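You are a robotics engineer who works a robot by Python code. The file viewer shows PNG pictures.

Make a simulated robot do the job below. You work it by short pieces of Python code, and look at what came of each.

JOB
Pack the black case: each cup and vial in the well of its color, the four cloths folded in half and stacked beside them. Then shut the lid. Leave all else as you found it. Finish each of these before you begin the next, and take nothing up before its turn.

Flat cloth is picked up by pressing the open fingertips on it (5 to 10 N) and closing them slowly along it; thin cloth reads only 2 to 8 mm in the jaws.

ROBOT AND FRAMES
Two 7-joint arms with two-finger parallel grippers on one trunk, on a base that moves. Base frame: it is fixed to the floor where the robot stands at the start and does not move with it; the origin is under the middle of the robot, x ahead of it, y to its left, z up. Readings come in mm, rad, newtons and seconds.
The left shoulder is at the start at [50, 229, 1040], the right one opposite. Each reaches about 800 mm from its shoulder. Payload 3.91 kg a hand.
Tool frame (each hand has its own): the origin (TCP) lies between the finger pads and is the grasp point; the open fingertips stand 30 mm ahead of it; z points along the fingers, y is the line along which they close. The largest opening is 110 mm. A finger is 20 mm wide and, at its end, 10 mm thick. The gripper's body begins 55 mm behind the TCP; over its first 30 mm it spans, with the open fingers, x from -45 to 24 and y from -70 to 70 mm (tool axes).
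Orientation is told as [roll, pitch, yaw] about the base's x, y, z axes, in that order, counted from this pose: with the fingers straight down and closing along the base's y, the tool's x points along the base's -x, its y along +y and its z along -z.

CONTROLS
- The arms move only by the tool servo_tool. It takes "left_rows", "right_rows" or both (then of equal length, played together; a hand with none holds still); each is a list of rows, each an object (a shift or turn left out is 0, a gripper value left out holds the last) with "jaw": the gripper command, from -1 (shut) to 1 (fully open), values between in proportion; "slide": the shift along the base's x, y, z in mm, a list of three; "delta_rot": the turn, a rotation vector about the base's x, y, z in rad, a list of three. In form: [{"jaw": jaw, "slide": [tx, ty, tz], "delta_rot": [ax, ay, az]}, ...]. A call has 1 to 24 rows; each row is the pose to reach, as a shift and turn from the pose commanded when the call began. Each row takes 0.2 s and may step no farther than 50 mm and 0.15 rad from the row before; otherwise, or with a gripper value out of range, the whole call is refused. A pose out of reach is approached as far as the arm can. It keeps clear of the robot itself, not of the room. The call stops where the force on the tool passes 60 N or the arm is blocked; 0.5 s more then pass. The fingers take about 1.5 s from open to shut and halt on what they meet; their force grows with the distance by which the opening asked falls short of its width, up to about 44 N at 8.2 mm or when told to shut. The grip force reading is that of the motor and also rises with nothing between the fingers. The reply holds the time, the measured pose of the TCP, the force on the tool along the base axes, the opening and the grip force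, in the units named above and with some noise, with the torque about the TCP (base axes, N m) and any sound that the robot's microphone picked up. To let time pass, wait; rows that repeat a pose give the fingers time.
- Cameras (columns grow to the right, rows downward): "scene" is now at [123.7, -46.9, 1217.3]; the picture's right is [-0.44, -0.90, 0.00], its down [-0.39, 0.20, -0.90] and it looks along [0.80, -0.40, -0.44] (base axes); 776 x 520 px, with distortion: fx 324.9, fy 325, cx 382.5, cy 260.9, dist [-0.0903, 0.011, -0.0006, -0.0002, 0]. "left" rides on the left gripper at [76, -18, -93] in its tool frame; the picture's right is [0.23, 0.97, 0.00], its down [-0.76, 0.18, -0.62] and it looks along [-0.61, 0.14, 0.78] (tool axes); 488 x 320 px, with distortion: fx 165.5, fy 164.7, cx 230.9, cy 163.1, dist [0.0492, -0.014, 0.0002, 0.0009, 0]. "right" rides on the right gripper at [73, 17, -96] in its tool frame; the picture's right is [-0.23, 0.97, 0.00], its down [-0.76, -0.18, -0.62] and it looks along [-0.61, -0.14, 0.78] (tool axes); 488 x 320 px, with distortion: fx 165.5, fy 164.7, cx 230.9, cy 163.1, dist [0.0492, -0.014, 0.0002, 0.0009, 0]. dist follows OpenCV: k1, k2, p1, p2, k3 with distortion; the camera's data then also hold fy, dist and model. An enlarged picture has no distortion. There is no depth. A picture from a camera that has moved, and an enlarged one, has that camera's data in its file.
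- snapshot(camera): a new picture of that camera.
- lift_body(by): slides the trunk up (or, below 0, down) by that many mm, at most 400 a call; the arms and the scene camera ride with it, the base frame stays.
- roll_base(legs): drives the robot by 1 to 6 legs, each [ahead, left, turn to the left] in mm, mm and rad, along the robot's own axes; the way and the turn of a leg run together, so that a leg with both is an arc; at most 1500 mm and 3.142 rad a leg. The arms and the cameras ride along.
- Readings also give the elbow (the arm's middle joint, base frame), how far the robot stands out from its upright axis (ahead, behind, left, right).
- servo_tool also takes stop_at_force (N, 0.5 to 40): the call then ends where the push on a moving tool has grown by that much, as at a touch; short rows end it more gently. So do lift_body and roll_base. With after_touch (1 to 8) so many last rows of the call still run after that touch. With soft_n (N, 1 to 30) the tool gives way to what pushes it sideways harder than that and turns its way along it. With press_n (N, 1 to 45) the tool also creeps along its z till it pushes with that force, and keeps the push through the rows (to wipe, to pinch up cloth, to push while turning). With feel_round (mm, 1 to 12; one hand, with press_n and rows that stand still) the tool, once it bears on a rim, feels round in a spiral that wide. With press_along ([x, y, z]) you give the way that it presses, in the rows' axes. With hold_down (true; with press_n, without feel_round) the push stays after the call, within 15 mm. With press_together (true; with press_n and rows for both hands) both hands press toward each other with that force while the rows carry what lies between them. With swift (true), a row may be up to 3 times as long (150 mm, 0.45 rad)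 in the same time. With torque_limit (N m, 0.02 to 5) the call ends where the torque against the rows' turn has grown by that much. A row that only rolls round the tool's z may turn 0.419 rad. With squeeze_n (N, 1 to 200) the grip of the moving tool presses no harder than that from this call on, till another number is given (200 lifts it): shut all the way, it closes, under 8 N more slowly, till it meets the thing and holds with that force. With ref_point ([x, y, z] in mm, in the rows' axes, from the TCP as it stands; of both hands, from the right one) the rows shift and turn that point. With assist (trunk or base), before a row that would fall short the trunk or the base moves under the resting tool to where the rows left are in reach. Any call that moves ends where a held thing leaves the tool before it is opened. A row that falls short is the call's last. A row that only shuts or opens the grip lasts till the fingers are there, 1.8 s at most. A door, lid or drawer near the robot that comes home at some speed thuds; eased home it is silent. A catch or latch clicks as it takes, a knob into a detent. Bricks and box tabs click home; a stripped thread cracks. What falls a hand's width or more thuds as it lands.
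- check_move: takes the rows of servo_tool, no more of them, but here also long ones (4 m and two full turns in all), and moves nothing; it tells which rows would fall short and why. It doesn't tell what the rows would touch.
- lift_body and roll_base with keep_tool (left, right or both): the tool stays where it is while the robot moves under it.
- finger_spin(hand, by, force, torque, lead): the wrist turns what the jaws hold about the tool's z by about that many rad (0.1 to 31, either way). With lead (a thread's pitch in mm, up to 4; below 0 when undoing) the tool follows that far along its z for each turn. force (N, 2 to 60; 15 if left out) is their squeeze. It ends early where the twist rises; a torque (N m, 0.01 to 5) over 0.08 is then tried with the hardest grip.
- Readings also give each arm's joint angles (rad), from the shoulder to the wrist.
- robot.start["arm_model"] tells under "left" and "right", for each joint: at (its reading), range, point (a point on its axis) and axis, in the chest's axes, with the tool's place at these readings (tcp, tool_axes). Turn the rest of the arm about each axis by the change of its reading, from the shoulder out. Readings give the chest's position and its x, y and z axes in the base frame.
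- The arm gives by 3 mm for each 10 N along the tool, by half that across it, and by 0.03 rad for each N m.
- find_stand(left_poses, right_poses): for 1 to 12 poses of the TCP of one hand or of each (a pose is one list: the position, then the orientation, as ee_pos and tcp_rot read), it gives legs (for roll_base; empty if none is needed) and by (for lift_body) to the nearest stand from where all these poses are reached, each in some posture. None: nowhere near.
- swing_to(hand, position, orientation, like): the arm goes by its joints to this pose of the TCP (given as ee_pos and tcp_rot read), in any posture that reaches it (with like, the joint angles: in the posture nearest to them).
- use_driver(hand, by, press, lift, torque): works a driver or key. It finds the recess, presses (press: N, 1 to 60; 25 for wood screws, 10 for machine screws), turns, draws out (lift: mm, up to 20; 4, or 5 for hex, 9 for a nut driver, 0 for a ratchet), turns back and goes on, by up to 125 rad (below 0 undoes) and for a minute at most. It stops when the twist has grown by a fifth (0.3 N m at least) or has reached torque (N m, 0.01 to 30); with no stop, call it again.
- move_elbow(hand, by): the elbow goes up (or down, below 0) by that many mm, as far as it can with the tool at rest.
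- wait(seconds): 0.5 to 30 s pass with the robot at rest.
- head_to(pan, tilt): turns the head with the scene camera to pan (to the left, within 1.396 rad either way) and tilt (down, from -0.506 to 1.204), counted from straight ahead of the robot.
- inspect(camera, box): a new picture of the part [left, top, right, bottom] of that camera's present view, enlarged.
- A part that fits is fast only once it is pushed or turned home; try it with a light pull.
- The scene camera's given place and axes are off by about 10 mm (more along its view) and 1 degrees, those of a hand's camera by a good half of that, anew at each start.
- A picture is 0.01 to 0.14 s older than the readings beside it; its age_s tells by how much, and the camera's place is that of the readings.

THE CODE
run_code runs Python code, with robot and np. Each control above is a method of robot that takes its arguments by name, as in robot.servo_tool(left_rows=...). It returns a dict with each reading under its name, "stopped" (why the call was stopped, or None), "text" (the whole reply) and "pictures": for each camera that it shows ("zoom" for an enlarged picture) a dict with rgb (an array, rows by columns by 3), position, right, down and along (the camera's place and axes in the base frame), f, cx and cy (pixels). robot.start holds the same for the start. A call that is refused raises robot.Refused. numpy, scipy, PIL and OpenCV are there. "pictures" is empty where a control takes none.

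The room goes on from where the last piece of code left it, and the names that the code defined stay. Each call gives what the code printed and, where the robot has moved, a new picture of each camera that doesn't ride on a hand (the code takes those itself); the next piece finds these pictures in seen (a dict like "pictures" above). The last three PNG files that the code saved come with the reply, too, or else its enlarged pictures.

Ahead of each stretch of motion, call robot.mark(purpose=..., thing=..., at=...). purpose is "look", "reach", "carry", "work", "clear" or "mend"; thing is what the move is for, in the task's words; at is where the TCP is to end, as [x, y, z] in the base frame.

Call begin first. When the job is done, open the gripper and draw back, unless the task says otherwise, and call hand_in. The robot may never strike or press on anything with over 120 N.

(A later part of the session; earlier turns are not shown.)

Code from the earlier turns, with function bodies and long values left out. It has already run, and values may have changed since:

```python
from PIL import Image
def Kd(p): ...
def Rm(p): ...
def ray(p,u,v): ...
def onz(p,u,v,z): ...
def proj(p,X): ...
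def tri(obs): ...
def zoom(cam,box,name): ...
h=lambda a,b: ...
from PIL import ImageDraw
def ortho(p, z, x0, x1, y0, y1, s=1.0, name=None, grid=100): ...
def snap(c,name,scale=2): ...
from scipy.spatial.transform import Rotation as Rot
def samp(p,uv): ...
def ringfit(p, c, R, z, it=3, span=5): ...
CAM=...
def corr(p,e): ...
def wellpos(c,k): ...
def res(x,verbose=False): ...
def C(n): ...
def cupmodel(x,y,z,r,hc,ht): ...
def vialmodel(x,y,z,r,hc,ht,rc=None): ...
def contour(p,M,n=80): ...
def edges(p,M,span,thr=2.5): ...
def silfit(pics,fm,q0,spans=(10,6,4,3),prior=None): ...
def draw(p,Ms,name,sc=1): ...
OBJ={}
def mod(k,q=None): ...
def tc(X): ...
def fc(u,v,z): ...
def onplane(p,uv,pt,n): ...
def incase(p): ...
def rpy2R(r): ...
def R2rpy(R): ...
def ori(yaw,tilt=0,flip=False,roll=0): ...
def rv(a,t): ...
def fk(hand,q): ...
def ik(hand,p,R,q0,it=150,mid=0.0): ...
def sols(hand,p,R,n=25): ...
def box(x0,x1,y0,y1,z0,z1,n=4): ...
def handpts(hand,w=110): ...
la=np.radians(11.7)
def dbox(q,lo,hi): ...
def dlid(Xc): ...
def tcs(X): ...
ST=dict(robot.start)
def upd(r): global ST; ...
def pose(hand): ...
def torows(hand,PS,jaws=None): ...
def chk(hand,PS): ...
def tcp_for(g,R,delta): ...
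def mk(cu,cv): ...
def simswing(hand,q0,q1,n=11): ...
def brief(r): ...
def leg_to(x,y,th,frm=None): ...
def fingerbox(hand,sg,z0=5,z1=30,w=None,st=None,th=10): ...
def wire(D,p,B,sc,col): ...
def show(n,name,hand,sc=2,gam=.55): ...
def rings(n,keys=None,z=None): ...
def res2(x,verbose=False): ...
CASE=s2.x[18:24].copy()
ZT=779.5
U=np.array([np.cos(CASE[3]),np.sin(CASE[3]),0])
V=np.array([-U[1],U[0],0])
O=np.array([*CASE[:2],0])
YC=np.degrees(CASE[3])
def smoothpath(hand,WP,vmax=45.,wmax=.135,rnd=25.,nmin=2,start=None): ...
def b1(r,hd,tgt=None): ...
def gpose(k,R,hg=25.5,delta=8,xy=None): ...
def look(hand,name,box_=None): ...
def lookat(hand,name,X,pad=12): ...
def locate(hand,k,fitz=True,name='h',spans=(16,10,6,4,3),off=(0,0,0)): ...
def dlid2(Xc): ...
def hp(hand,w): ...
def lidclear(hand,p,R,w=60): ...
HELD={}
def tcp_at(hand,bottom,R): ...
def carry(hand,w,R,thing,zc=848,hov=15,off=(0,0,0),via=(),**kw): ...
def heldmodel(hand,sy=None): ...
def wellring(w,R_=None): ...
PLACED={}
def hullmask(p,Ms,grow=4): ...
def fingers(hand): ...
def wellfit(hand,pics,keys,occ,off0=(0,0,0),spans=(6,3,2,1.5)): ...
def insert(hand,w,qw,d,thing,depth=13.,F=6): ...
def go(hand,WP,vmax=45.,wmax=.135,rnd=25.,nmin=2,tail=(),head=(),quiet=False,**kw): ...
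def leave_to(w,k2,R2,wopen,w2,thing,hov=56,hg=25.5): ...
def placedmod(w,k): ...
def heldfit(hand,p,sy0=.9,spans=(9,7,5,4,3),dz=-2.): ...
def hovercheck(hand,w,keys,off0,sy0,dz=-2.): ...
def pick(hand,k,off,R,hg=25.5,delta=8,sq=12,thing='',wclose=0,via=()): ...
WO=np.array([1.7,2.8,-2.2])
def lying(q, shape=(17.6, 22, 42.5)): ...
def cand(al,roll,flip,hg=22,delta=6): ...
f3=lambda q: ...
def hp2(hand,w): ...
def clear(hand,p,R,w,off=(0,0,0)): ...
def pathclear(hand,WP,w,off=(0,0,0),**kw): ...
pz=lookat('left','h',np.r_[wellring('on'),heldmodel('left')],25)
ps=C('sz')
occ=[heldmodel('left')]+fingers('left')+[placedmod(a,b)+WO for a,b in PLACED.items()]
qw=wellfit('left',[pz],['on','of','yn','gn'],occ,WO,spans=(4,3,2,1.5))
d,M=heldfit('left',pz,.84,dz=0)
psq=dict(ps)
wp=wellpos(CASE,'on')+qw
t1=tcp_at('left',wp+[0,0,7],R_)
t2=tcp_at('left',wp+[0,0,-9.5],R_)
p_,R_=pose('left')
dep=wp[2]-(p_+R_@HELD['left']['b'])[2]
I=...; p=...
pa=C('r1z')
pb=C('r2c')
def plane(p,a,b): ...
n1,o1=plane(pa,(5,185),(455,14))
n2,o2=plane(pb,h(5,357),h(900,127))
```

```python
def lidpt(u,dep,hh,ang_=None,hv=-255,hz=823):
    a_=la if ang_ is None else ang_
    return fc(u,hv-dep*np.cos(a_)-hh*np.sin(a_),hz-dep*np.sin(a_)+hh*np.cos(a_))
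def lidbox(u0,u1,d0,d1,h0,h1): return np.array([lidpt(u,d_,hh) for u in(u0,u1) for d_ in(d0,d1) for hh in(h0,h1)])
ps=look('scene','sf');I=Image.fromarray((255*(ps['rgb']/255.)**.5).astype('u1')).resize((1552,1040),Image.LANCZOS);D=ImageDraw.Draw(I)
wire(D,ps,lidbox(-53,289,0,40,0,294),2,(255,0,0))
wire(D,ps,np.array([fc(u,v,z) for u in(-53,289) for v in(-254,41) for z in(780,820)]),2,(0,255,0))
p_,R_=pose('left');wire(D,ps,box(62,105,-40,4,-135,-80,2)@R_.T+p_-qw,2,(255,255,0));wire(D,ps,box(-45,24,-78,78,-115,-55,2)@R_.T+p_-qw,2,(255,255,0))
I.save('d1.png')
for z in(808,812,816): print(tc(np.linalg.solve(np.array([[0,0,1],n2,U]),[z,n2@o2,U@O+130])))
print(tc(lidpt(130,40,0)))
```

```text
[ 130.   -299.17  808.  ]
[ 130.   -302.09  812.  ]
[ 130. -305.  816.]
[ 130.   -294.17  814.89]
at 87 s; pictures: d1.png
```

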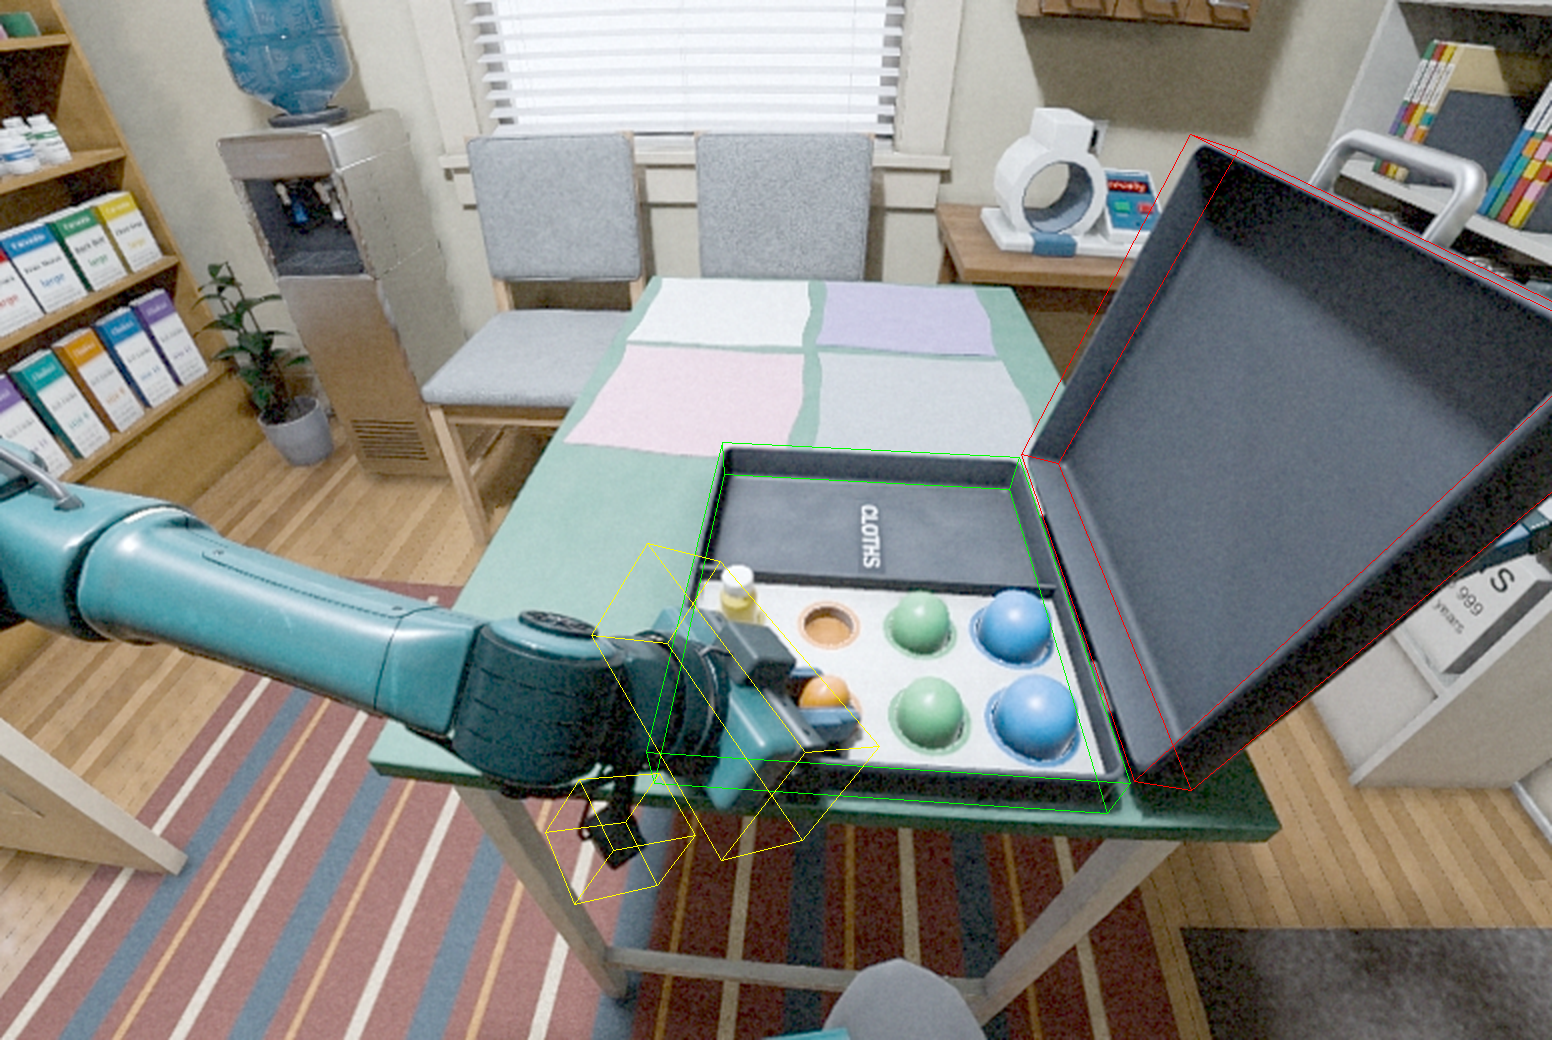

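```python
def go2(L=None,R=None,**kw):
    """L,R: dict(WP=, head=, tail=, vmax=, wmax=, rnd=). The shorter one holds its last row."""
    rows={}
    for hd,a in(('left',L),('right',R)):
        if a is None: continue
        PS,jaws=smoothpath(hd,a['WP'],a.get('vmax',45.),a.get('wmax',.135),a.get('rnd',25.),a.get('nmin',2))
        for w in a.get('head',()): PS.insert(0,pose(hd));jaws.insert(0,None if w is None else w/55-1)
        for w in a.get('tail',()): PS.append(PS[-1]);jaws.append(None if w is None else w/55-1)
        rows[hd+'_rows']=torows(hd,PS,jaws)
    n=max(len(v) for v in rows.values());assert n<=24,n
    for v in rows.values(): v+=[dict(v[-1]) for _ in range(n-len(v))]
    c=robot.check_move(**rows)
    if 'fall short' in c['text']: raise RuntimeError(c['text'])
    r=upd(robot.servo_tool(**rows,**kw))
    for hd,a in(('left',L),('right',R)):
        if a is not None: b1(r,hd,a['WP'][-1][0])
    return r
PLACED['on']='o1'
Ra=ori(YC+90,50,True)
for w,yws,hg,dp in(('of',(10,20,30,40),21,10),('yn',(10,20,30,40),32,13)):
    for yw in yws:
        R_=ori(YC+yw,50,True);print(w,yw,clear('right',tcp_for(wellpos(CASE,w)+[0,0,hg-dp],R_,5),R_,38))
p_,R_=pose('left');park=fc(-40,185,965);Rk=ori(YC-15,10)
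WPL=[(p_+[0,0,38]-R_[:,2]*12,R_,44),(park,Rk,60)]
pathclear('left',WPL,44,qw,rnd=15)
tpo=tcp_for(np.r_[OBJ['o2'][:2],ZT+20.5],Ra,5);pre=tpo-Ra[:,2]*48
WPR=[(pre,Ra,52)]
pathclear('right',WPR,80);print(clear('right',tpo,Ra,52))
robot.mark(purpose='reach',thing='orange cup behind the lid',at=pre.tolist())
go2(dict(WP=WPL,head=[44],rnd=15),dict(WP=WPR,head=[None],vmax=18))
q,p=locate('right','o2',True);q,p=locate('right','o2',False)
I=dict(p);I['rgb']=(255*(p['rgb']/255.)**.6).astype('u1');draw(I,[mod('o2')+q],'d1',1);zoom('scene',[340,280,560,395],'d2');
```

```text
of 10 {'finger': ('foam', 0.1), 'body': ('gn', -2.9), 'cam': ('gf', 101.2), 'wrist': ('wall', 47.5)}
of 20 {'finger': ('foam', 0.1), 'body': ('gn', -2.1), 'cam': ('gf', 98.3), 'wrist': ('wall', 47.5)}
of 30 {'finger': ('foam', 0.1), 'body': ('gn', 0.1), 'cam': ('gf', 96.2), 'wrist': ('bn', 44.7)}
of 40 {'finger': ('foam', 0.1), 'body': ('gn', 1.7), 'cam': ('gf', 95.1), 'wrist': ('bn', 35.9)}
yn 10 {'finger': ('wall', 4.9), 'body': ('wall', 26.7), 'cam': ('wall', 112.9), 'wrist': ('wall', 90.9)}
yn 20 {'finger': ('wall', 4.8), 'body': ('wall', 15.5), 'cam': ('on', 110.6), 'wrist': ('wall', 80.9)}
yn 30 {'finger': ('wall', 5.2), 'body': ('wall', 14.7), 'cam': ('on', 108.7), 'wrist': ('wall', 69.8)}
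yn 40 {'finger': ('wall', 6.6), 'body': ('wall', 14.8), 'cam': ('on', 107.6), 'wrist': ('wall', 60.0)}
10 rows; least clearance {'finger': ('on', 9.3, 0), 'body': ('wall', 45.6, 0), 'cam': ('wall', 33.8, 0), 'wrist': ('wall', 73.0, 0)}
5 rows; least clearance {'finger': ('table', 40.5, 4), 'body': ('lid', 91.7, 4), 'cam': ('lid', 43.6, 4), 'wrist': ('lid', 114.8, 4)}
{'finger': ('table', 9.6), 'body': ('table', 60.2), 'cam': ('lid', 13.9), 'wrist': ('lid', 85.0)}
t 89.9 left [463.9, 238.5, 965.2] err [ 0.02 -0.05  0.2 ] F [-0.2, 0.0, -0.1] w 59.5 0.1 q [ 2.15  1.23 -1.75  2.3  -1.31  1.6  -2.33] stop None ["left joints allow a turn about the tool's z of: [0.698, -5.411]", "right joints allow a turn about the tool's z of: [4.712, -1.396]"]
t 89.9 right [794.9, -282.3, 846.3] err [-0.22  0.26 -0.62] F [-0.3, -0.2, -0.2] w 52.4 0.0 q [ 1.33  0.68 -1.22  0.61 -0.97  1.62 -1.66] stop None ["left joints allow a turn about the tool's z of: [0.698, -5.411]", "right joints allow a turn about the tool's z of: [4.712, -1.396]"]
o2 offset [ 0.1   1.05 -1.6 ] res 0.44
o2 offset [0.43 0.19 0.  ] res 0.56
d2 (519, 776, 3) 1101.2 146.4 -10.7
at 90 s; pictures: scene, d1.png, d2.png
```

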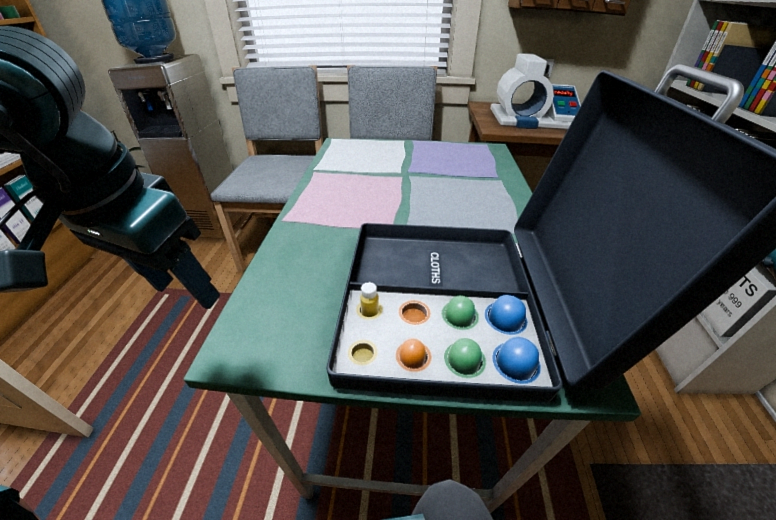

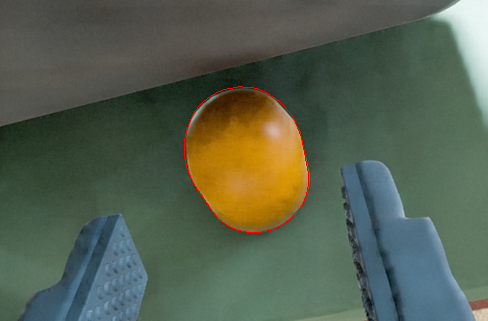

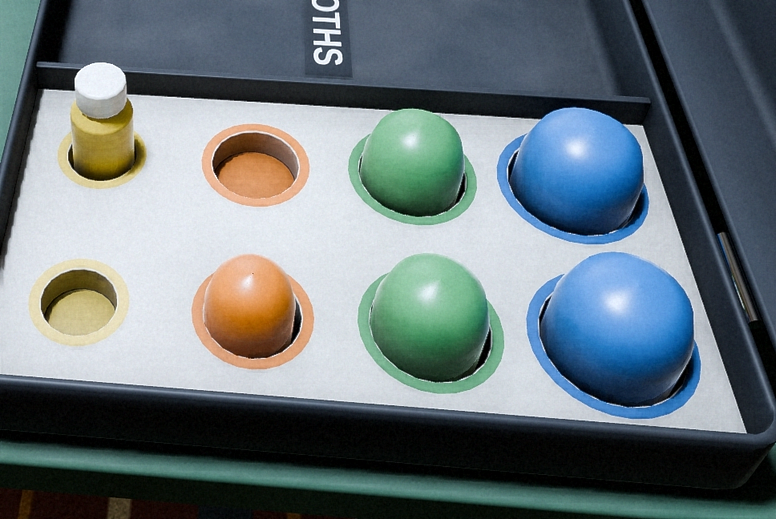

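```python
c=np.r_[OBJ['o2'][:2],ZT]+np.array([.3,.6,-.7])
tpo=tcp_for(c+[0,0,20.5],Ra,5)
robot.mark(purpose='reach',thing='orange cup behind the lid',at=tpo.tolist())
r=go('right',[(tpo,Ra)],vmax=10,stop_at_force=5)
assert r['stopped'] is None
r=upd(robot.servo_tool(right_rows=[{'jaw':-1}],squeeze_n=8));b1(r,'right')
p_,R_=pose('right');b=R_.T@(c-p_);b[1]=0;HELD['right']=dict(k='o2',b=b,up=R_.T@np.array([0,0,1.]))
p=lookat('right','h',heldmodel('right'),25);I=dict(p);I['rgb']=(255*(p['rgb']/255.)**.6).astype('u1');draw(I,[heldmodel('right',.88)],'d1',2)
```

```text
t 92.4 right [790.0, -245.8, 815.9] err [-0.05 -0.22  0.53] F [-0.5, -0.4, -0.3] w 52.4 0.1 q [ 1.26  0.67 -1.22  0.73 -0.97  1.5  -1.61] stop None ["right joints allow a turn about the tool's z of: [4.712, -1.396]"]
t 94.3 right [789.8, -246.5, 816.0]  F [-0.4, -0.5, -0.5] w 31.3 4.9 q [ 1.26  0.68 -1.22  0.74 -0.98  1.49 -1.61] stop None ["right joints allow a turn about the tool's z of: [4.712, -1.396]"]
at 94 s; pictures: scene, d1.png
```

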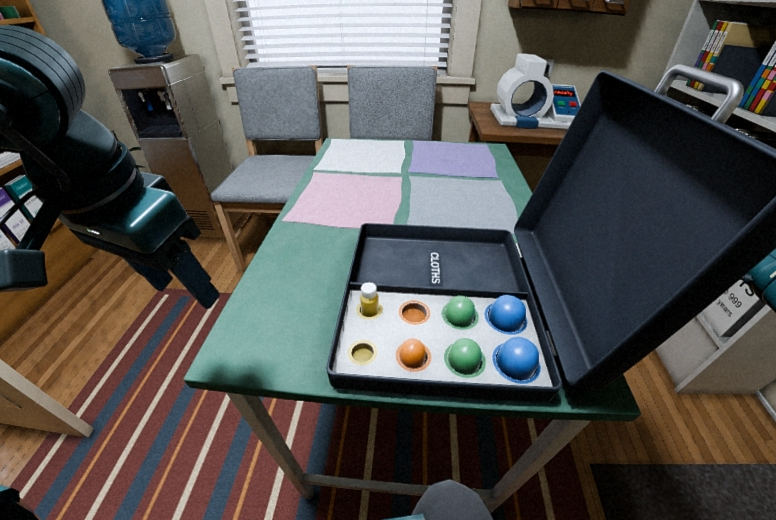

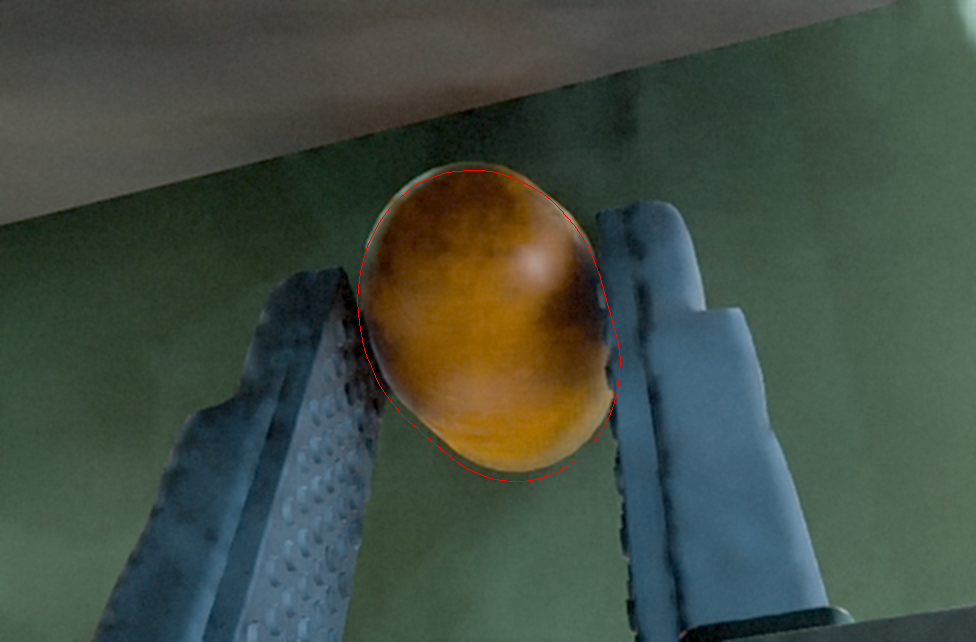

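```python
d,M=heldfit('right',p,.88,dz=0);HELD['right']['b']=HELD['right']['b']+R_.T@d
p_,R_=pose('right')
WP=[(p_-V*22+[0,0,6],R_),(p_-V*55-U*25+[0,0,50],R_),(fc(30,-425,905),R_)]
pathclear('right',WP,31,rnd=12,vmax=30)
robot.mark(purpose='carry',thing='orange cup',at=WP[-1][0].tolist())
r=go('right',WP,rnd=12,vmax=30,squeeze_n=10)
assert r['stopped'] is None
B=fc(-480,-45,0);lg=leg_to(B[0],B[1],CASE[3]);print(lg)
robot.mark(purpose='carry',thing='orange cup',at=(pose('right')[0]+U*lg[0]+V*lg[1]).tolist())
r=upd(robot.roll_base(legs=[lg]));brief(r);print(tc(pose('right')[0]),tc([*r['chest position']]))
p=lookat('right','h',heldmodel('right'),25);I=dict(p);I['rgb']=(255*(p['rgb']/255.)**.6).astype('u1');draw(I,[heldmodel('right',.85)],'d1',1)
```

```text
held shift [-0.14  1.27  0.  ] (x,y) [-1.28  0.03] sy 0.852 res 0.51
10 rows; least clearance {'finger': ('table', 13.8, 0), 'body': ('table', 74.4, 0), 'cam': ('lid', 26.7, 0), 'wrist': ('lid', 97.8, 0)}
t 96.9 right [622.2, -354.4, 905.1] err [0.05 0.31 0.1 ] F [-0.6, -0.4, -0.6] w 28.3 8.1 q [ 1.19  1.42 -1.17  1.6  -0.77  1.46 -1.43] stop None ["right joints allow a turn about the tool's z of: [4.363, -1.571]"]
[-100.14886277214742, 19.04042923916369, 0.005450853999096311]
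t 98.3 stopped None
  left [363.7, 243.1, 965.6] [0.005, -0.176, -0.11] F [-0.2, 0.1, 0.0] w 59.5 0.1 q [2.149, 1.227, -1.747, 2.3, -1.312, 1.6, -2.325] el [141.0, 473.1, 1102.1]
  right [523.5, -348.8, 904.9] [-0.004, 0.868, -1.426] F [-0.4, -0.1, -0.9] w 28.3 8.5 q [1.192, 1.417, -1.168, 1.604, -0.77, 1.459, -1.433] el [255.0, -568.0, 1020.0]
   ['robot x, y, heading: [65.0, -58.0, 0.152]']
[ -66.73 -404.76  904.9 ] [-479.88  -49.97 1037.4 ]
at 98 s; pictures: scene, d1.png
```

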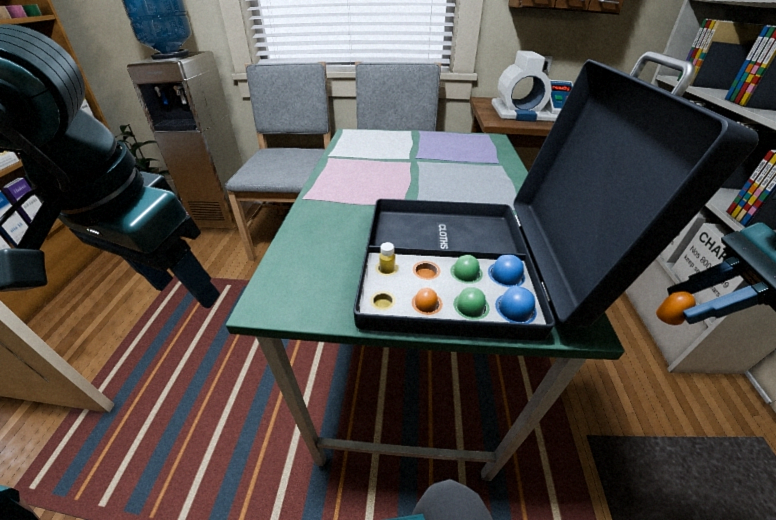

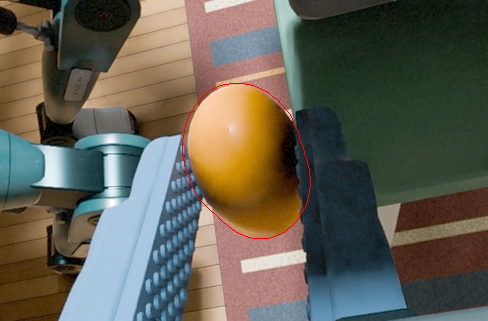

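```python
snap('right','r5');CAM['r5']='r'
def chest():
    return np.array(ST['chest position']),np.array(ST['chest axes']).T
def armsim(hand,PS,mid=.1,q=None):
    cp,Rc=chest();q=np.array(ST[hand+'_joint angles']) if q is None else q;o=[]
    for p,R in PS:
        q,ep,er,el=ik(hand,Rc.T@(p-cp),Rc.T@R,q,mid=mid);pts=fk(hand,q)[2]@Rc.T+cp
        fa=np.linspace(pts[3],pts[5],12);o.append([*q,ep,dlid(tcs(fa)).min(),*tc(pts[3])])
    return np.array(o)
Rp=ori(YC+25,45,True);WR=np.array([-1.,-2,-1]);wp=wellpos(CASE,'of')+WR
WP=[(fc(-145,-375,905),ori(YC+88,50,True)),(fc(-145,-215,900),ori(YC+68,50,True)),(tcp_at('right',wp+[0,0,55]-U*25,Rp),Rp),(tcp_at('right',wp+[0,0,42],Rp),Rp),(tcp_at('right',wp+[0,0,16],Rp),Rp)]
pathclear('right',WP,30,WR,rnd=20,vmax=36)
PS,_=smoothpath('right',WP,rnd=20,vmax=36);print(armsim('right',PS)[::2]);chk('right',PS)
print([np.round(tc(p+R@HELD['right']['b'])) for p,R in PS[-8:]])
print(clear('right',tcp_at('right',wp-[0,0,8],Rp),Rp,40,WR))
```

```text
16 rows; least clearance {'finger': ('gf', 25.3, 15), 'body': ('lid', 9.0, 9), 'cam': ('lid', 44.8, 1), 'wrist': ('lid', 52.2, 9)}
[[   1.08    1.48   -1.08    1.7    -0.76    1.42   -1.42    0.01  206.1  -383.42 -585.83 1024.01]
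 [   0.86    1.7    -0.96    2.     -0.67    1.2    -1.41    0.01  198.87 -439.14 -588.51 1061.18]
 [   0.74    1.68   -0.83    2.24   -0.81    0.9    -1.09    0.02  159.83 -433.02 -588.6  1061.71]
 [   0.67    1.5    -0.71    2.43   -1.31    0.77   -0.44    0.04  145.93 -394.92 -587.06 1018.65]
 [   0.86    1.15   -0.86    2.41   -1.85    0.96    0.19    0.04  122.66 -314.29 -555.85  956.66]
 [   1.1     0.88   -1.1     2.27   -2.17    1.13    0.6     0.03  103.76 -236.79 -506.4   950.29]
 [   1.36    0.64   -1.37    2.05   -2.32    1.21    0.95    0.02   79.75 -174.43 -448.47  985.8 ]
 [   1.42    0.54   -1.51    1.86   -2.35    1.12    1.03    0.02   57.3  -156.71 -421.72  996.6 ]]
every row is in reach
[array([ -85., -161.,  860.]), array([ -55., -142.,  859.]), array([ -25., -122.,  857.]), array([   4., -103.,  855.]), array([ 34., -84., 854.]), array([ 63., -72., 846.]), array([ 77., -72., 828.]), array([ 77., -72., 814.])]
{'finger': ('foam', 2.5), 'body': ('gn', 8.7), 'cam': ('gf', 101.7), 'wrist': ('gn', 56.3)}
at 98 s; pictures: scene, r5.png
```

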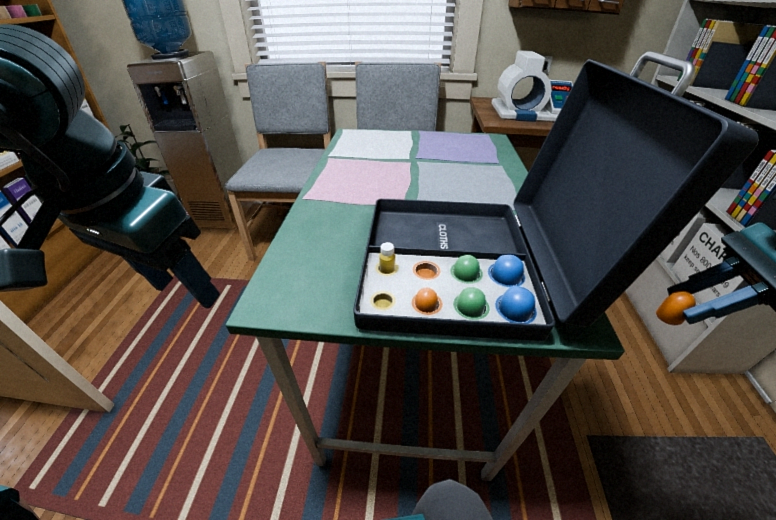

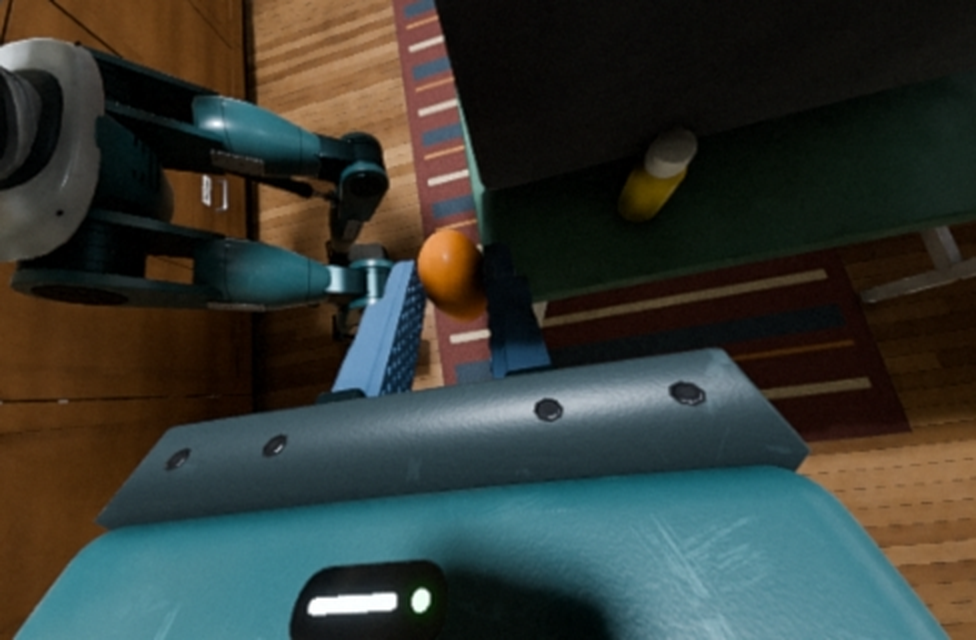

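```python
for yw in(0,8,15):
    Rp=ori(YC+yw,45,True)
    WP=[(fc(-150,-375,905),ori(YC+88,50,True)),(fc(-150,-175,900),ori(YC+58,50,True)),(fc(-60,-90,895),ori(YC+yw+12,46,True)),(tcp_at('right',wp+[0,0,46],Rp),Rp),(tcp_at('right',wp+[0,0,16],Rp),Rp)]
    pathclear('right',WP,30,WR,rnd=20,vmax=36)
    PS,_=smoothpath('right',WP,rnd=20,vmax=36);A_=armsim('right',PS+[(tcp_at('right',wp-[0,0,8],Rp),Rp)]);print(A_[:,8].min(),A_[-1]);chk('right',PS+[(tcp_at('right',wp-[0,0,8],Rp),Rp)])
    print(clear('right',tcp_at('right',wp-[0,0,8],Rp),Rp,40,WR))
```

```text
20 rows; least clearance {'finger': ('gf', 26.4, 19), 'body': ('lid', 30.7, 5), 'cam': ('lid', 45.6, 1), 'wrist': ('lid', 75.6, 5)}
63.798980181015395 [   1.55    0.33   -1.79    1.77   -2.44    1.34    1.64    0.02   63.8  -129.9  -360.35 1028.36]
right hand would fall short: row 8, 9, 10, 11, 12, 13, 14, 15 (row 8: joint 4 at its end (1 is at the shoulder); short by 16.0 mm and 0.035 rad; another posture of the arm reaches the last pose; with assist the robot looks for a place from which the rows are in reach)
{'finger': ('foam', 2.5), 'body': ('gn', 8.8), 'cam': ('yf', 100.0), 'wrist': ('wall', 61.1)}
19 rows; least clearance {'finger': ('gf', 25.9, 18), 'body': ('gn', 30.4, 18), 'cam': ('lid', 45.5, 1), 'wrist': ('lid', 75.5, 5)}
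63.6765000166334 [   1.49    0.41   -1.71    1.81   -2.48    1.26    1.47    0.02   63.68 -138.22 -383.19 1009.93]
right hand would fall short: row 8, 9, 10, 11, 12, 13 (row 8: joint 4 at its end (1 is at the shoulder); short by 13.0 mm and 0.035 rad; another posture of the arm reaches the last pose; with assist the robot looks for a place from which the rows are in reach)
{'finger': ('foam', 2.5), 'body': ('gn', 6.6), 'cam': ('yf', 102.6), 'wrist': ('wall', 61.1)}
18 rows; least clearance {'finger': ('gf', 26.1, 17), 'body': ('gn', 30.3, 17), 'cam': ('lid', 45.6, 1), 'wrist': ('lid', 75.6, 5)}
62.22717022403195 [   1.42    0.47   -1.63    1.83   -2.49    1.19    1.3     0.02   62.23 -147.22 -400.64  992.96]
right hand would fall short: row 8, 9, 10, 11, 12 (row 8: joint 4 at its end (1 is at the shoulder); short by 16.0 mm and 0.035 rad; another posture of the arm reaches the last pose; with assist the robot looks for a place from which the rows are in reach)
{'finger': ('foam', 2.5), 'body': ('gn', 6.5), 'cam': ('gf', 103.3), 'wrist': ('gn', 59.1)}
at 98 s; pictures: scene
```

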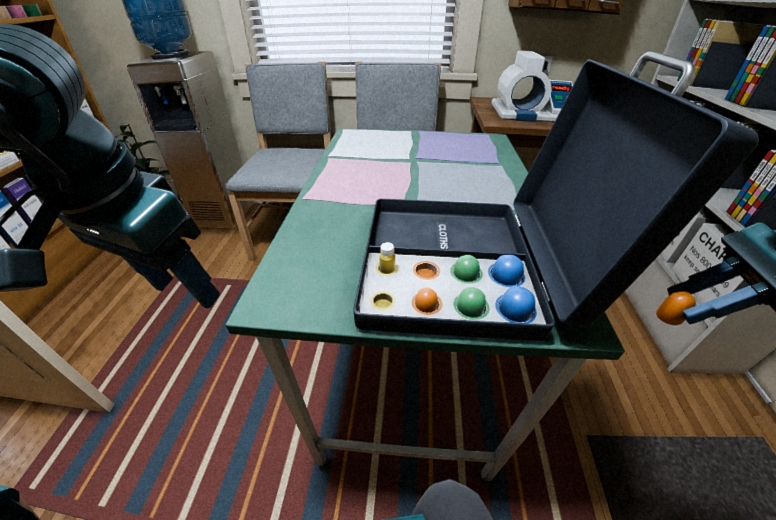

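```python
ps=C('sf');pts=fk('left',np.array([1.48,.74,-1.86,2.37,-2.67,.83,-2.]))[2]@Rot.from_euler('z',.1456).as_matrix().T+[162.6,-62.3,1038.8]
el,wr=pts[3],pts[5];ax=(wr-el)/np.linalg.norm(wr-el);o=np.array(ps['position'])
for q in[(60,495),(40,612),(170,508),(130,630),(300,558),(270,680),(440,612),(420,722),(560,612),(540,790)]:
    r_=ray(ps,*h(*q));n=np.cross(ax,r_);n/=np.linalg.norm(n);t=np.linalg.lstsq(np.array([ax,-r_]).T,o-el,rcond=None)[0]
    print(q,'along',round(t[0]),'dist',round((o-el)@n,1))
Rp=ori(YC+8,45,True)
WP=[(fc(-145,-375,905),ori(YC+88,50,True)),(fc(-138,-200,893),ori(YC+72,50,True)),(fc(-85,-105,890),ori(YC+45,47,True)),(tcp_at('right',wp+[0,0,46]-U*8,Rp),Rp),(tcp_at('right',wp+[0,0,16],Rp),Rp)]
pathclear('right',WP,30,WR,rnd=20,vmax=38)
PS,_=smoothpath('right',WP,rnd=20,vmax=38);A_=armsim('right',PS+[(tcp_at('right',wp-[0,0,8],Rp),Rp)]);print(A_[:,8].min(),A_[:,3].max());chk('right',PS)
print([np.round(tc(p+R@HELD['right']['b'])) for p,R in PS[-8:]])
```

```text
(60, 495) along 52 dist 31.6
(40, 612) along 69 dist -21.4
(170, 508) along 110 dist 39.2
(130, 630) along 115 dist -17.7
(300, 558) along 179 dist 32.4
(270, 680) along 186 dist -21.6
(440, 612) along 248 dist 24.7
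(420, 722) along 256 dist -22.2
(560, 612) along 300 dist 37.3
(540, 790) along 313 dist -36.8
18 rows; least clearance {'finger': ('gf', 25.9, 17), 'body': ('lid', 16.8, 5), 'cam': ('lid', 45.1, 1), 'wrist': ('lid', 59.5, 5)}
63.69342168985269 2.446579972686877
every row is in reach
[array([-75., -99., 852.]), array([-50., -88., 851.]), array([-22., -84., 849.]), array([  6., -80., 847.]), array([ 33., -77., 846.]), array([ 60., -73., 843.]), array([ 73., -72., 828.]), array([ 77., -72., 814.])]
at 98 s; pictures: scene
```

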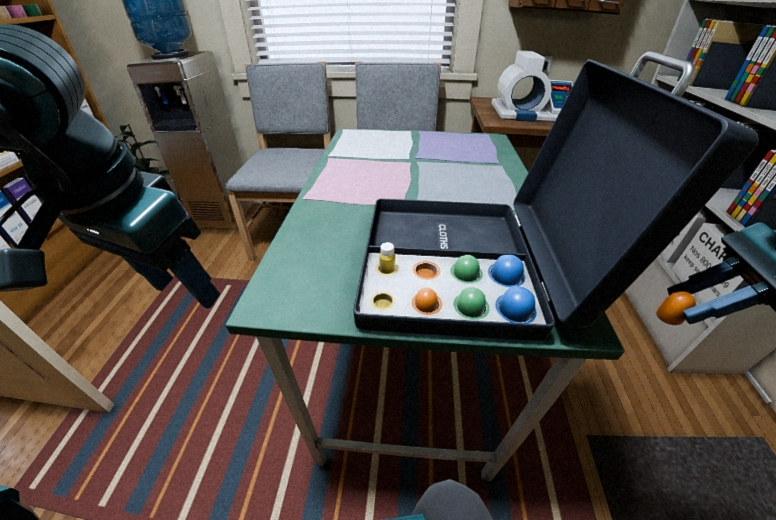

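```python
robot.mark(purpose='carry',thing='orange cup',at=WP[-1][0].tolist())
r=go('right',WP,rnd=20,vmax=38);print(tc(r['right_elbow']))
def heldmodel(hand,sy=None):
    H=HELD[hand];k=H['k'];p,R=pose(hand);M=mod(k)-np.r_[OBJ[k][:2],ZT]
    zc=R@H['up'];y=R[:,1]-zc*(R[:,1]@zc);y/=np.linalg.norm(y);x=np.cross(y,zc)
    return (M*[1,sy or 1,1])@np.array([x,y,zc])+p+R@H['b']
pz=lookat('right','h',np.r_[wellring('of'),heldmodel('right')],45)
I=dict(pz);I['rgb']=(255*(pz['rgb']/255.)**.7).astype('u1');draw(I,[heldmodel('right',.84),wellring('of')+WR,wellring('gf')+WR,wellring('yf')+WR],'d1',2)
zoom('scene',[385,235,475,315],'sz');ps=C('sz');I=dict(ps);I['rgb']=(255*(ps['rgb']/255.)**.6).astype('u1');draw(I,[heldmodel('right',.84)-WR,wellring('of'),wellring('of',19.3)],'d2',1)
```

```text
t 102.4 right [599.1, -4.2, 852.5] err [-0.3  -0.5   0.02] F [-0.7, -0.2, 0.1] w 28.3 8.5 q [ 1.22  0.4  -1.34  1.83 -2.6   1.46  1.21] stop None ["right joints allow a turn about the tool's z of: [2.094, -5.061]"]
[-151.56 -380.22  941.  ]
sz (519, 776, 3) 2087.8 79.5 167.8
at 102 s; pictures: scene, d1.png, sz.png, d2.png
```

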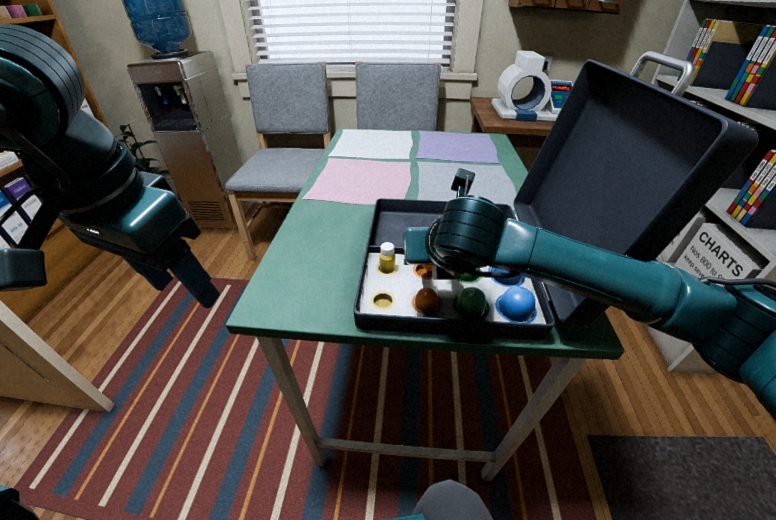

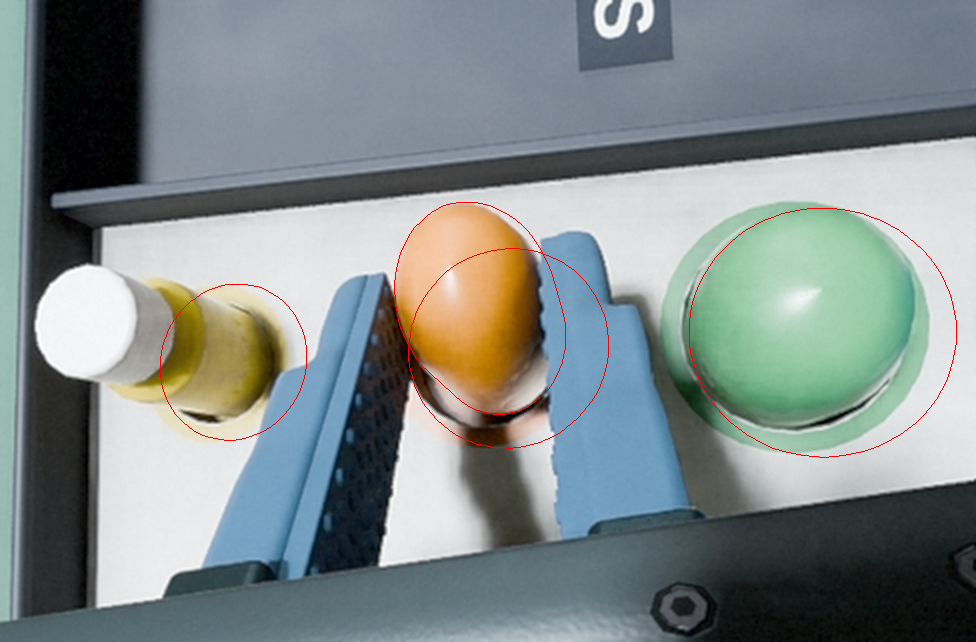

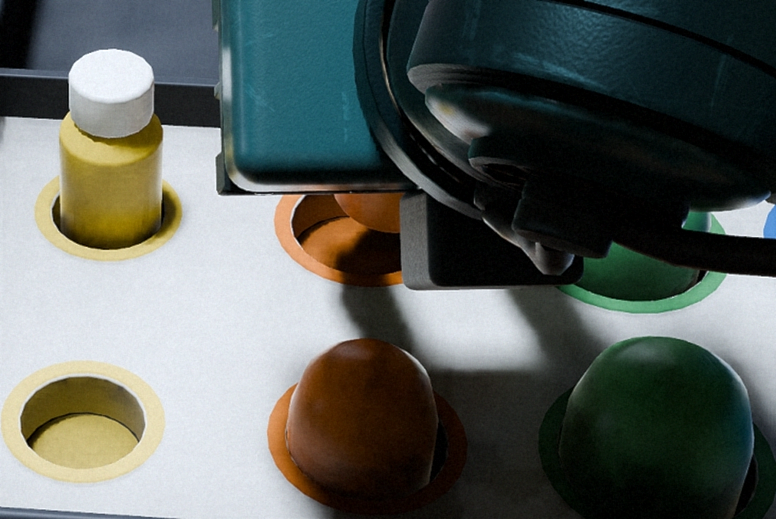

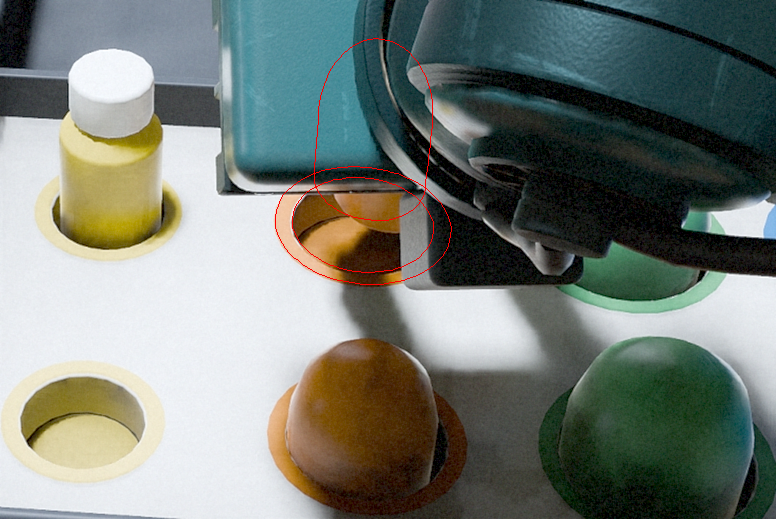

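```python
o0=WR+[0.5,5,0]
occ=[heldmodel('right',.84)]+fingers('right')+[placedmod(a,b)+o0 for a,b in PLACED.items()]
pg=look('right','hg',[255,85,345,165]);py=look('right','hy',[115,95,205,165]);po=look('right','ho',[190,80,280,165])
qw=wellfit('right',[pz,pg,py,po],['of','gf','yf'],occ,o0,spans=(2.5,2,1.5))
pk=look('right','h',[180,75,290,170])
d,M=heldfit('right',pk,.82,dz=0)
I=dict(pz);I['rgb']=(255*(pz['rgb']/255.)**1.3).astype('u1');draw(I,[M,wellring('of')+qw,wellring('of',19.3)+qw,wellring('gf')+qw,wellring('yf')+qw],'d1',2)
draw(pk,[M,wellring('of',19.3)+qw],'d2',2)
draw(ps,[M-qw,wellring('of'),wellring('of',19.3)],'d3',1)
```

```text
well offset [-0.87  4.6   0.67] n 135 med 0.21 {'of': 17, 'gf': 69, 'yf': 49}
held shift [-0.33  0.8   0.  ] (x,y) [ 0.09 -0.86] sy 0.78 res 0.33
at 102 s; pictures: d1.png, d2.png, d3.png
```

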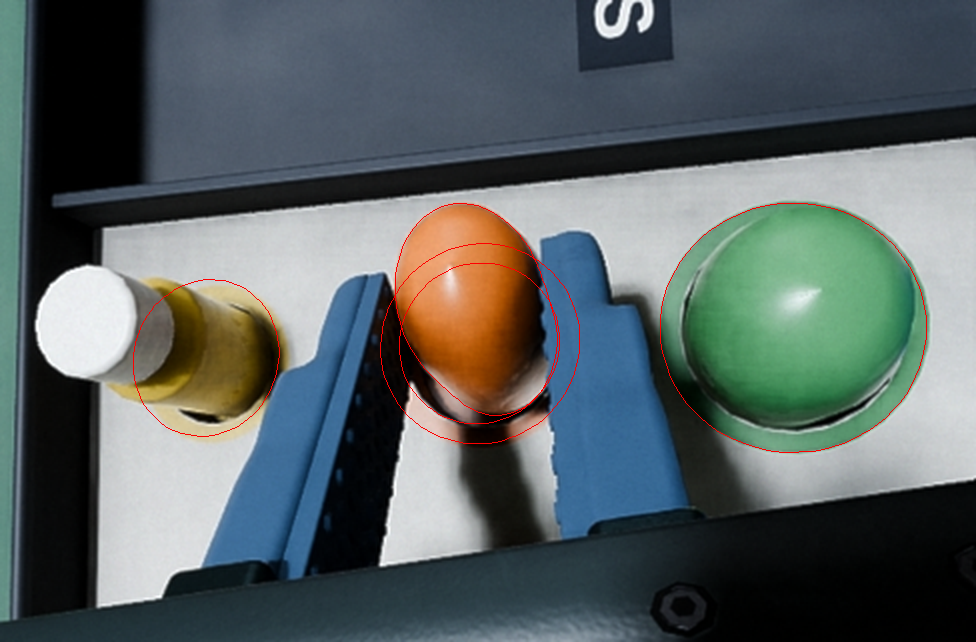

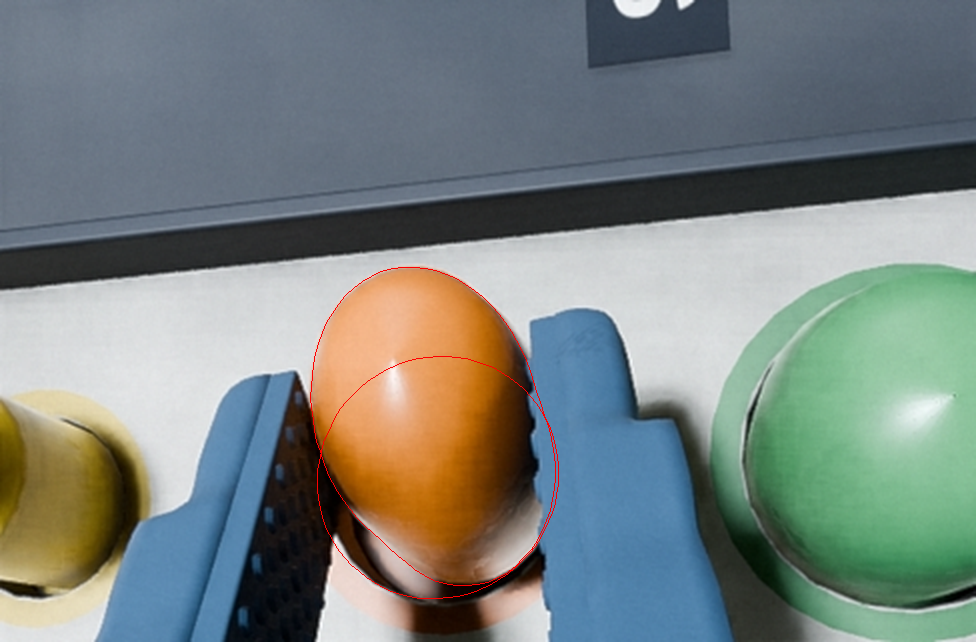

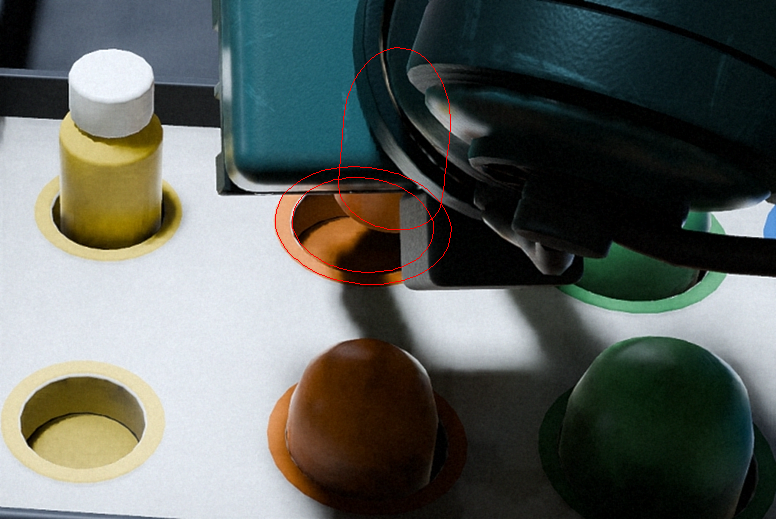

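```python
p_,R_=pose('right');HELD['right']['b']=HELD['right']['b']+R_.T@d
qw=qw+[0,-.5,0]
wp=wellpos(CASE,'of')+qw;t1=tcp_at('right',wp+[0,0,8],R_);t2=tcp_at('right',wp+[0,0,-9],R_)
print(clear('right',t2,R_,40,qw))
robot.mark(purpose='carry',thing='orange cup',at=t2.tolist())
go('right',[(t1,R_),(t2,R_)],vmax=5,rnd=2,stop_at_force=5)
p_,R_=pose('right');dep=wp[2]-(p_+R_@HELD['right']['b'])[2];print(dep)
p=look('right','h',[180,75,290,170]);Image.fromarray(p['rgb']).resize((976,642),Image.LANCZOS).save('d1.png');zoom('scene',[385,235,475,315],'d2');
```

```text
{'finger': ('foam', 1.5), 'body': ('gn', 5.7), 'cam': ('yf', 102.4), 'wrist': ('wall', 60.1)}
t 104.6 right [599.3, 1.8, 828.9] err [-0.57  0.2  -0.26] F [-3.2, -0.8, 0.9] w 28.3 8.3 q [ 1.18  0.38 -1.36  1.8  -2.64  1.42  1.23] stop None ["right joints allow a turn about the tool's z of: [2.094, -5.061]"]
9.261554359195543
d2 (519, 776, 3) 2087.8 79.5 167.8
at 105 s; pictures: scene, d1.png, d2.png
```

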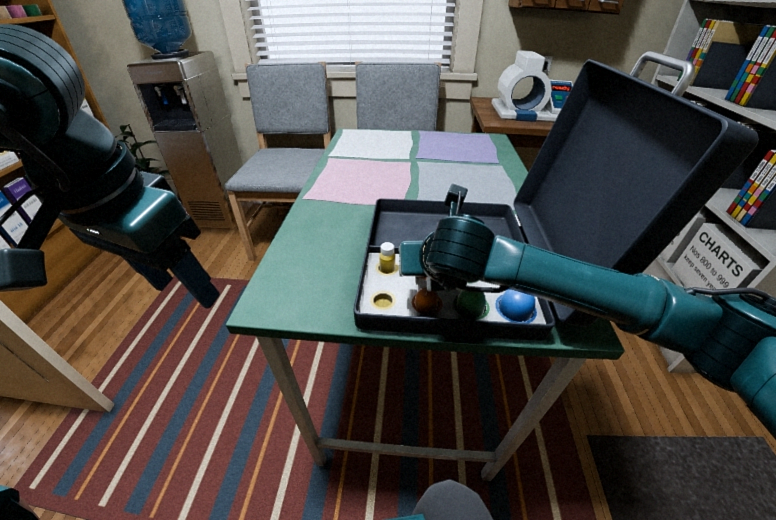

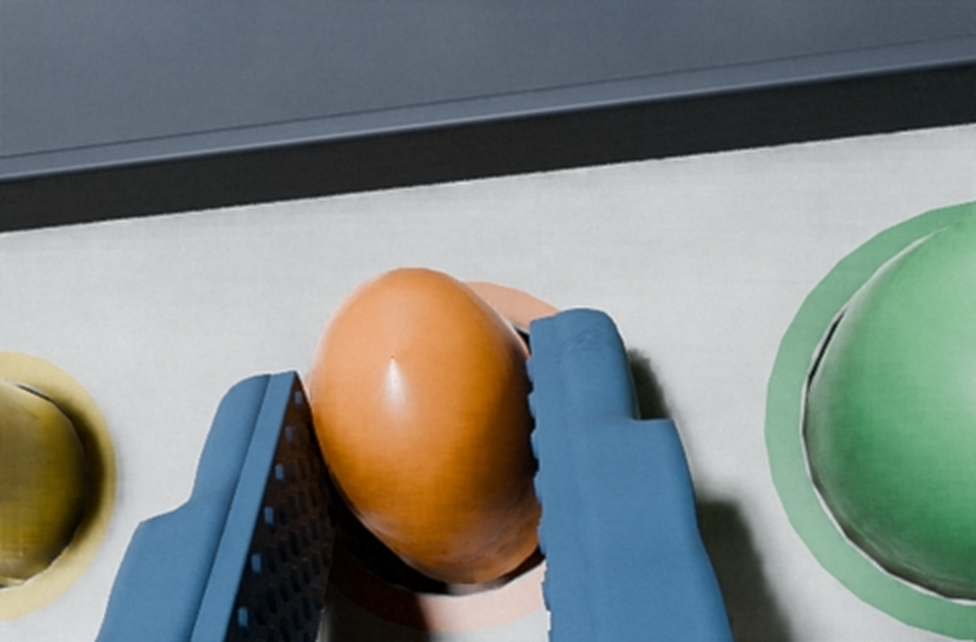

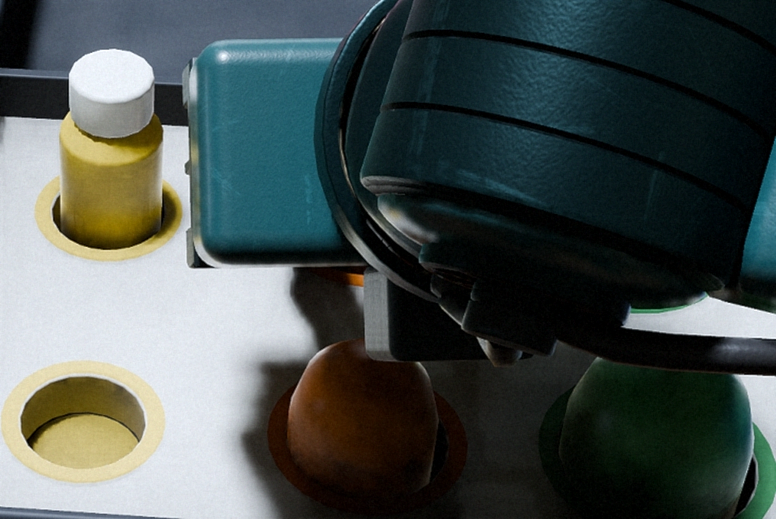

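```python
PLACED['of']='o2';WR=qw.copy()
p_,R_=pose('right')
cv=np.r_[OBJ['v2'][:2],ZT]+[-2,2,0]
tpv=tcp_for(cv+[0,0,32],Ra,6);pre=tpv-Ra[:,2]*48
WP=[(p_+[0,0,48]-U*6,R_,42),(fc(-85,-105,890),ori(YC+45,47,True),44),(fc(-138,-200,893),ori(YC+72,50,True)),(fc(-145,-385,895),ori(YC+88,50,True)),(pre-U*60-V*18+[0,0,12],Ra),(pre,Ra)]
pathclear('right',WP,44,WR,rnd=20,vmax=47,wmax=.14)
robot.mark(purpose='reach',thing='vial behind the lid',at=pre.tolist())
go('right',WP,head=[42],rnd=20,vmax=47,wmax=.14)
q,p=locate('right','v2',True,off=(-2,2,0));q,p=locate('right','v2',False,off=(-2,2,0))
I=dict(p);I['rgb']=(255*(p['rgb']/255.)**.6).astype('u1');draw(I,[mod('v2')+q],'d1',2);zoom('scene',[360,235,545,335],'d2');
```

```text
19 rows; least clearance {'finger': ('of', 11.0, 0), 'body': ('lid', 17.8, 10), 'cam': ('lid', 40.6, 18), 'wrist': ('lid', 60.5, 10)}
t 109.5 right [641.8, -299.7, 858.0] err [1.17 0.4  0.22] F [-0.8, -0.2, -0.5] w 42.2 0.1 q [ 1.26  0.96 -1.22  1.07 -0.9   1.5  -1.52] stop None ["right joints allow a turn about the tool's z of: [4.712, -1.571]"]
v2 offset [-2.4   4.4  -3.83] res 0.46
v2 offset [-1.87  3.16  0.  ] res 0.47
d2 (519, 776, 3) 1327.1 92.5 157.7
at 109 s; pictures: scene, d1.png, d2.png
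```

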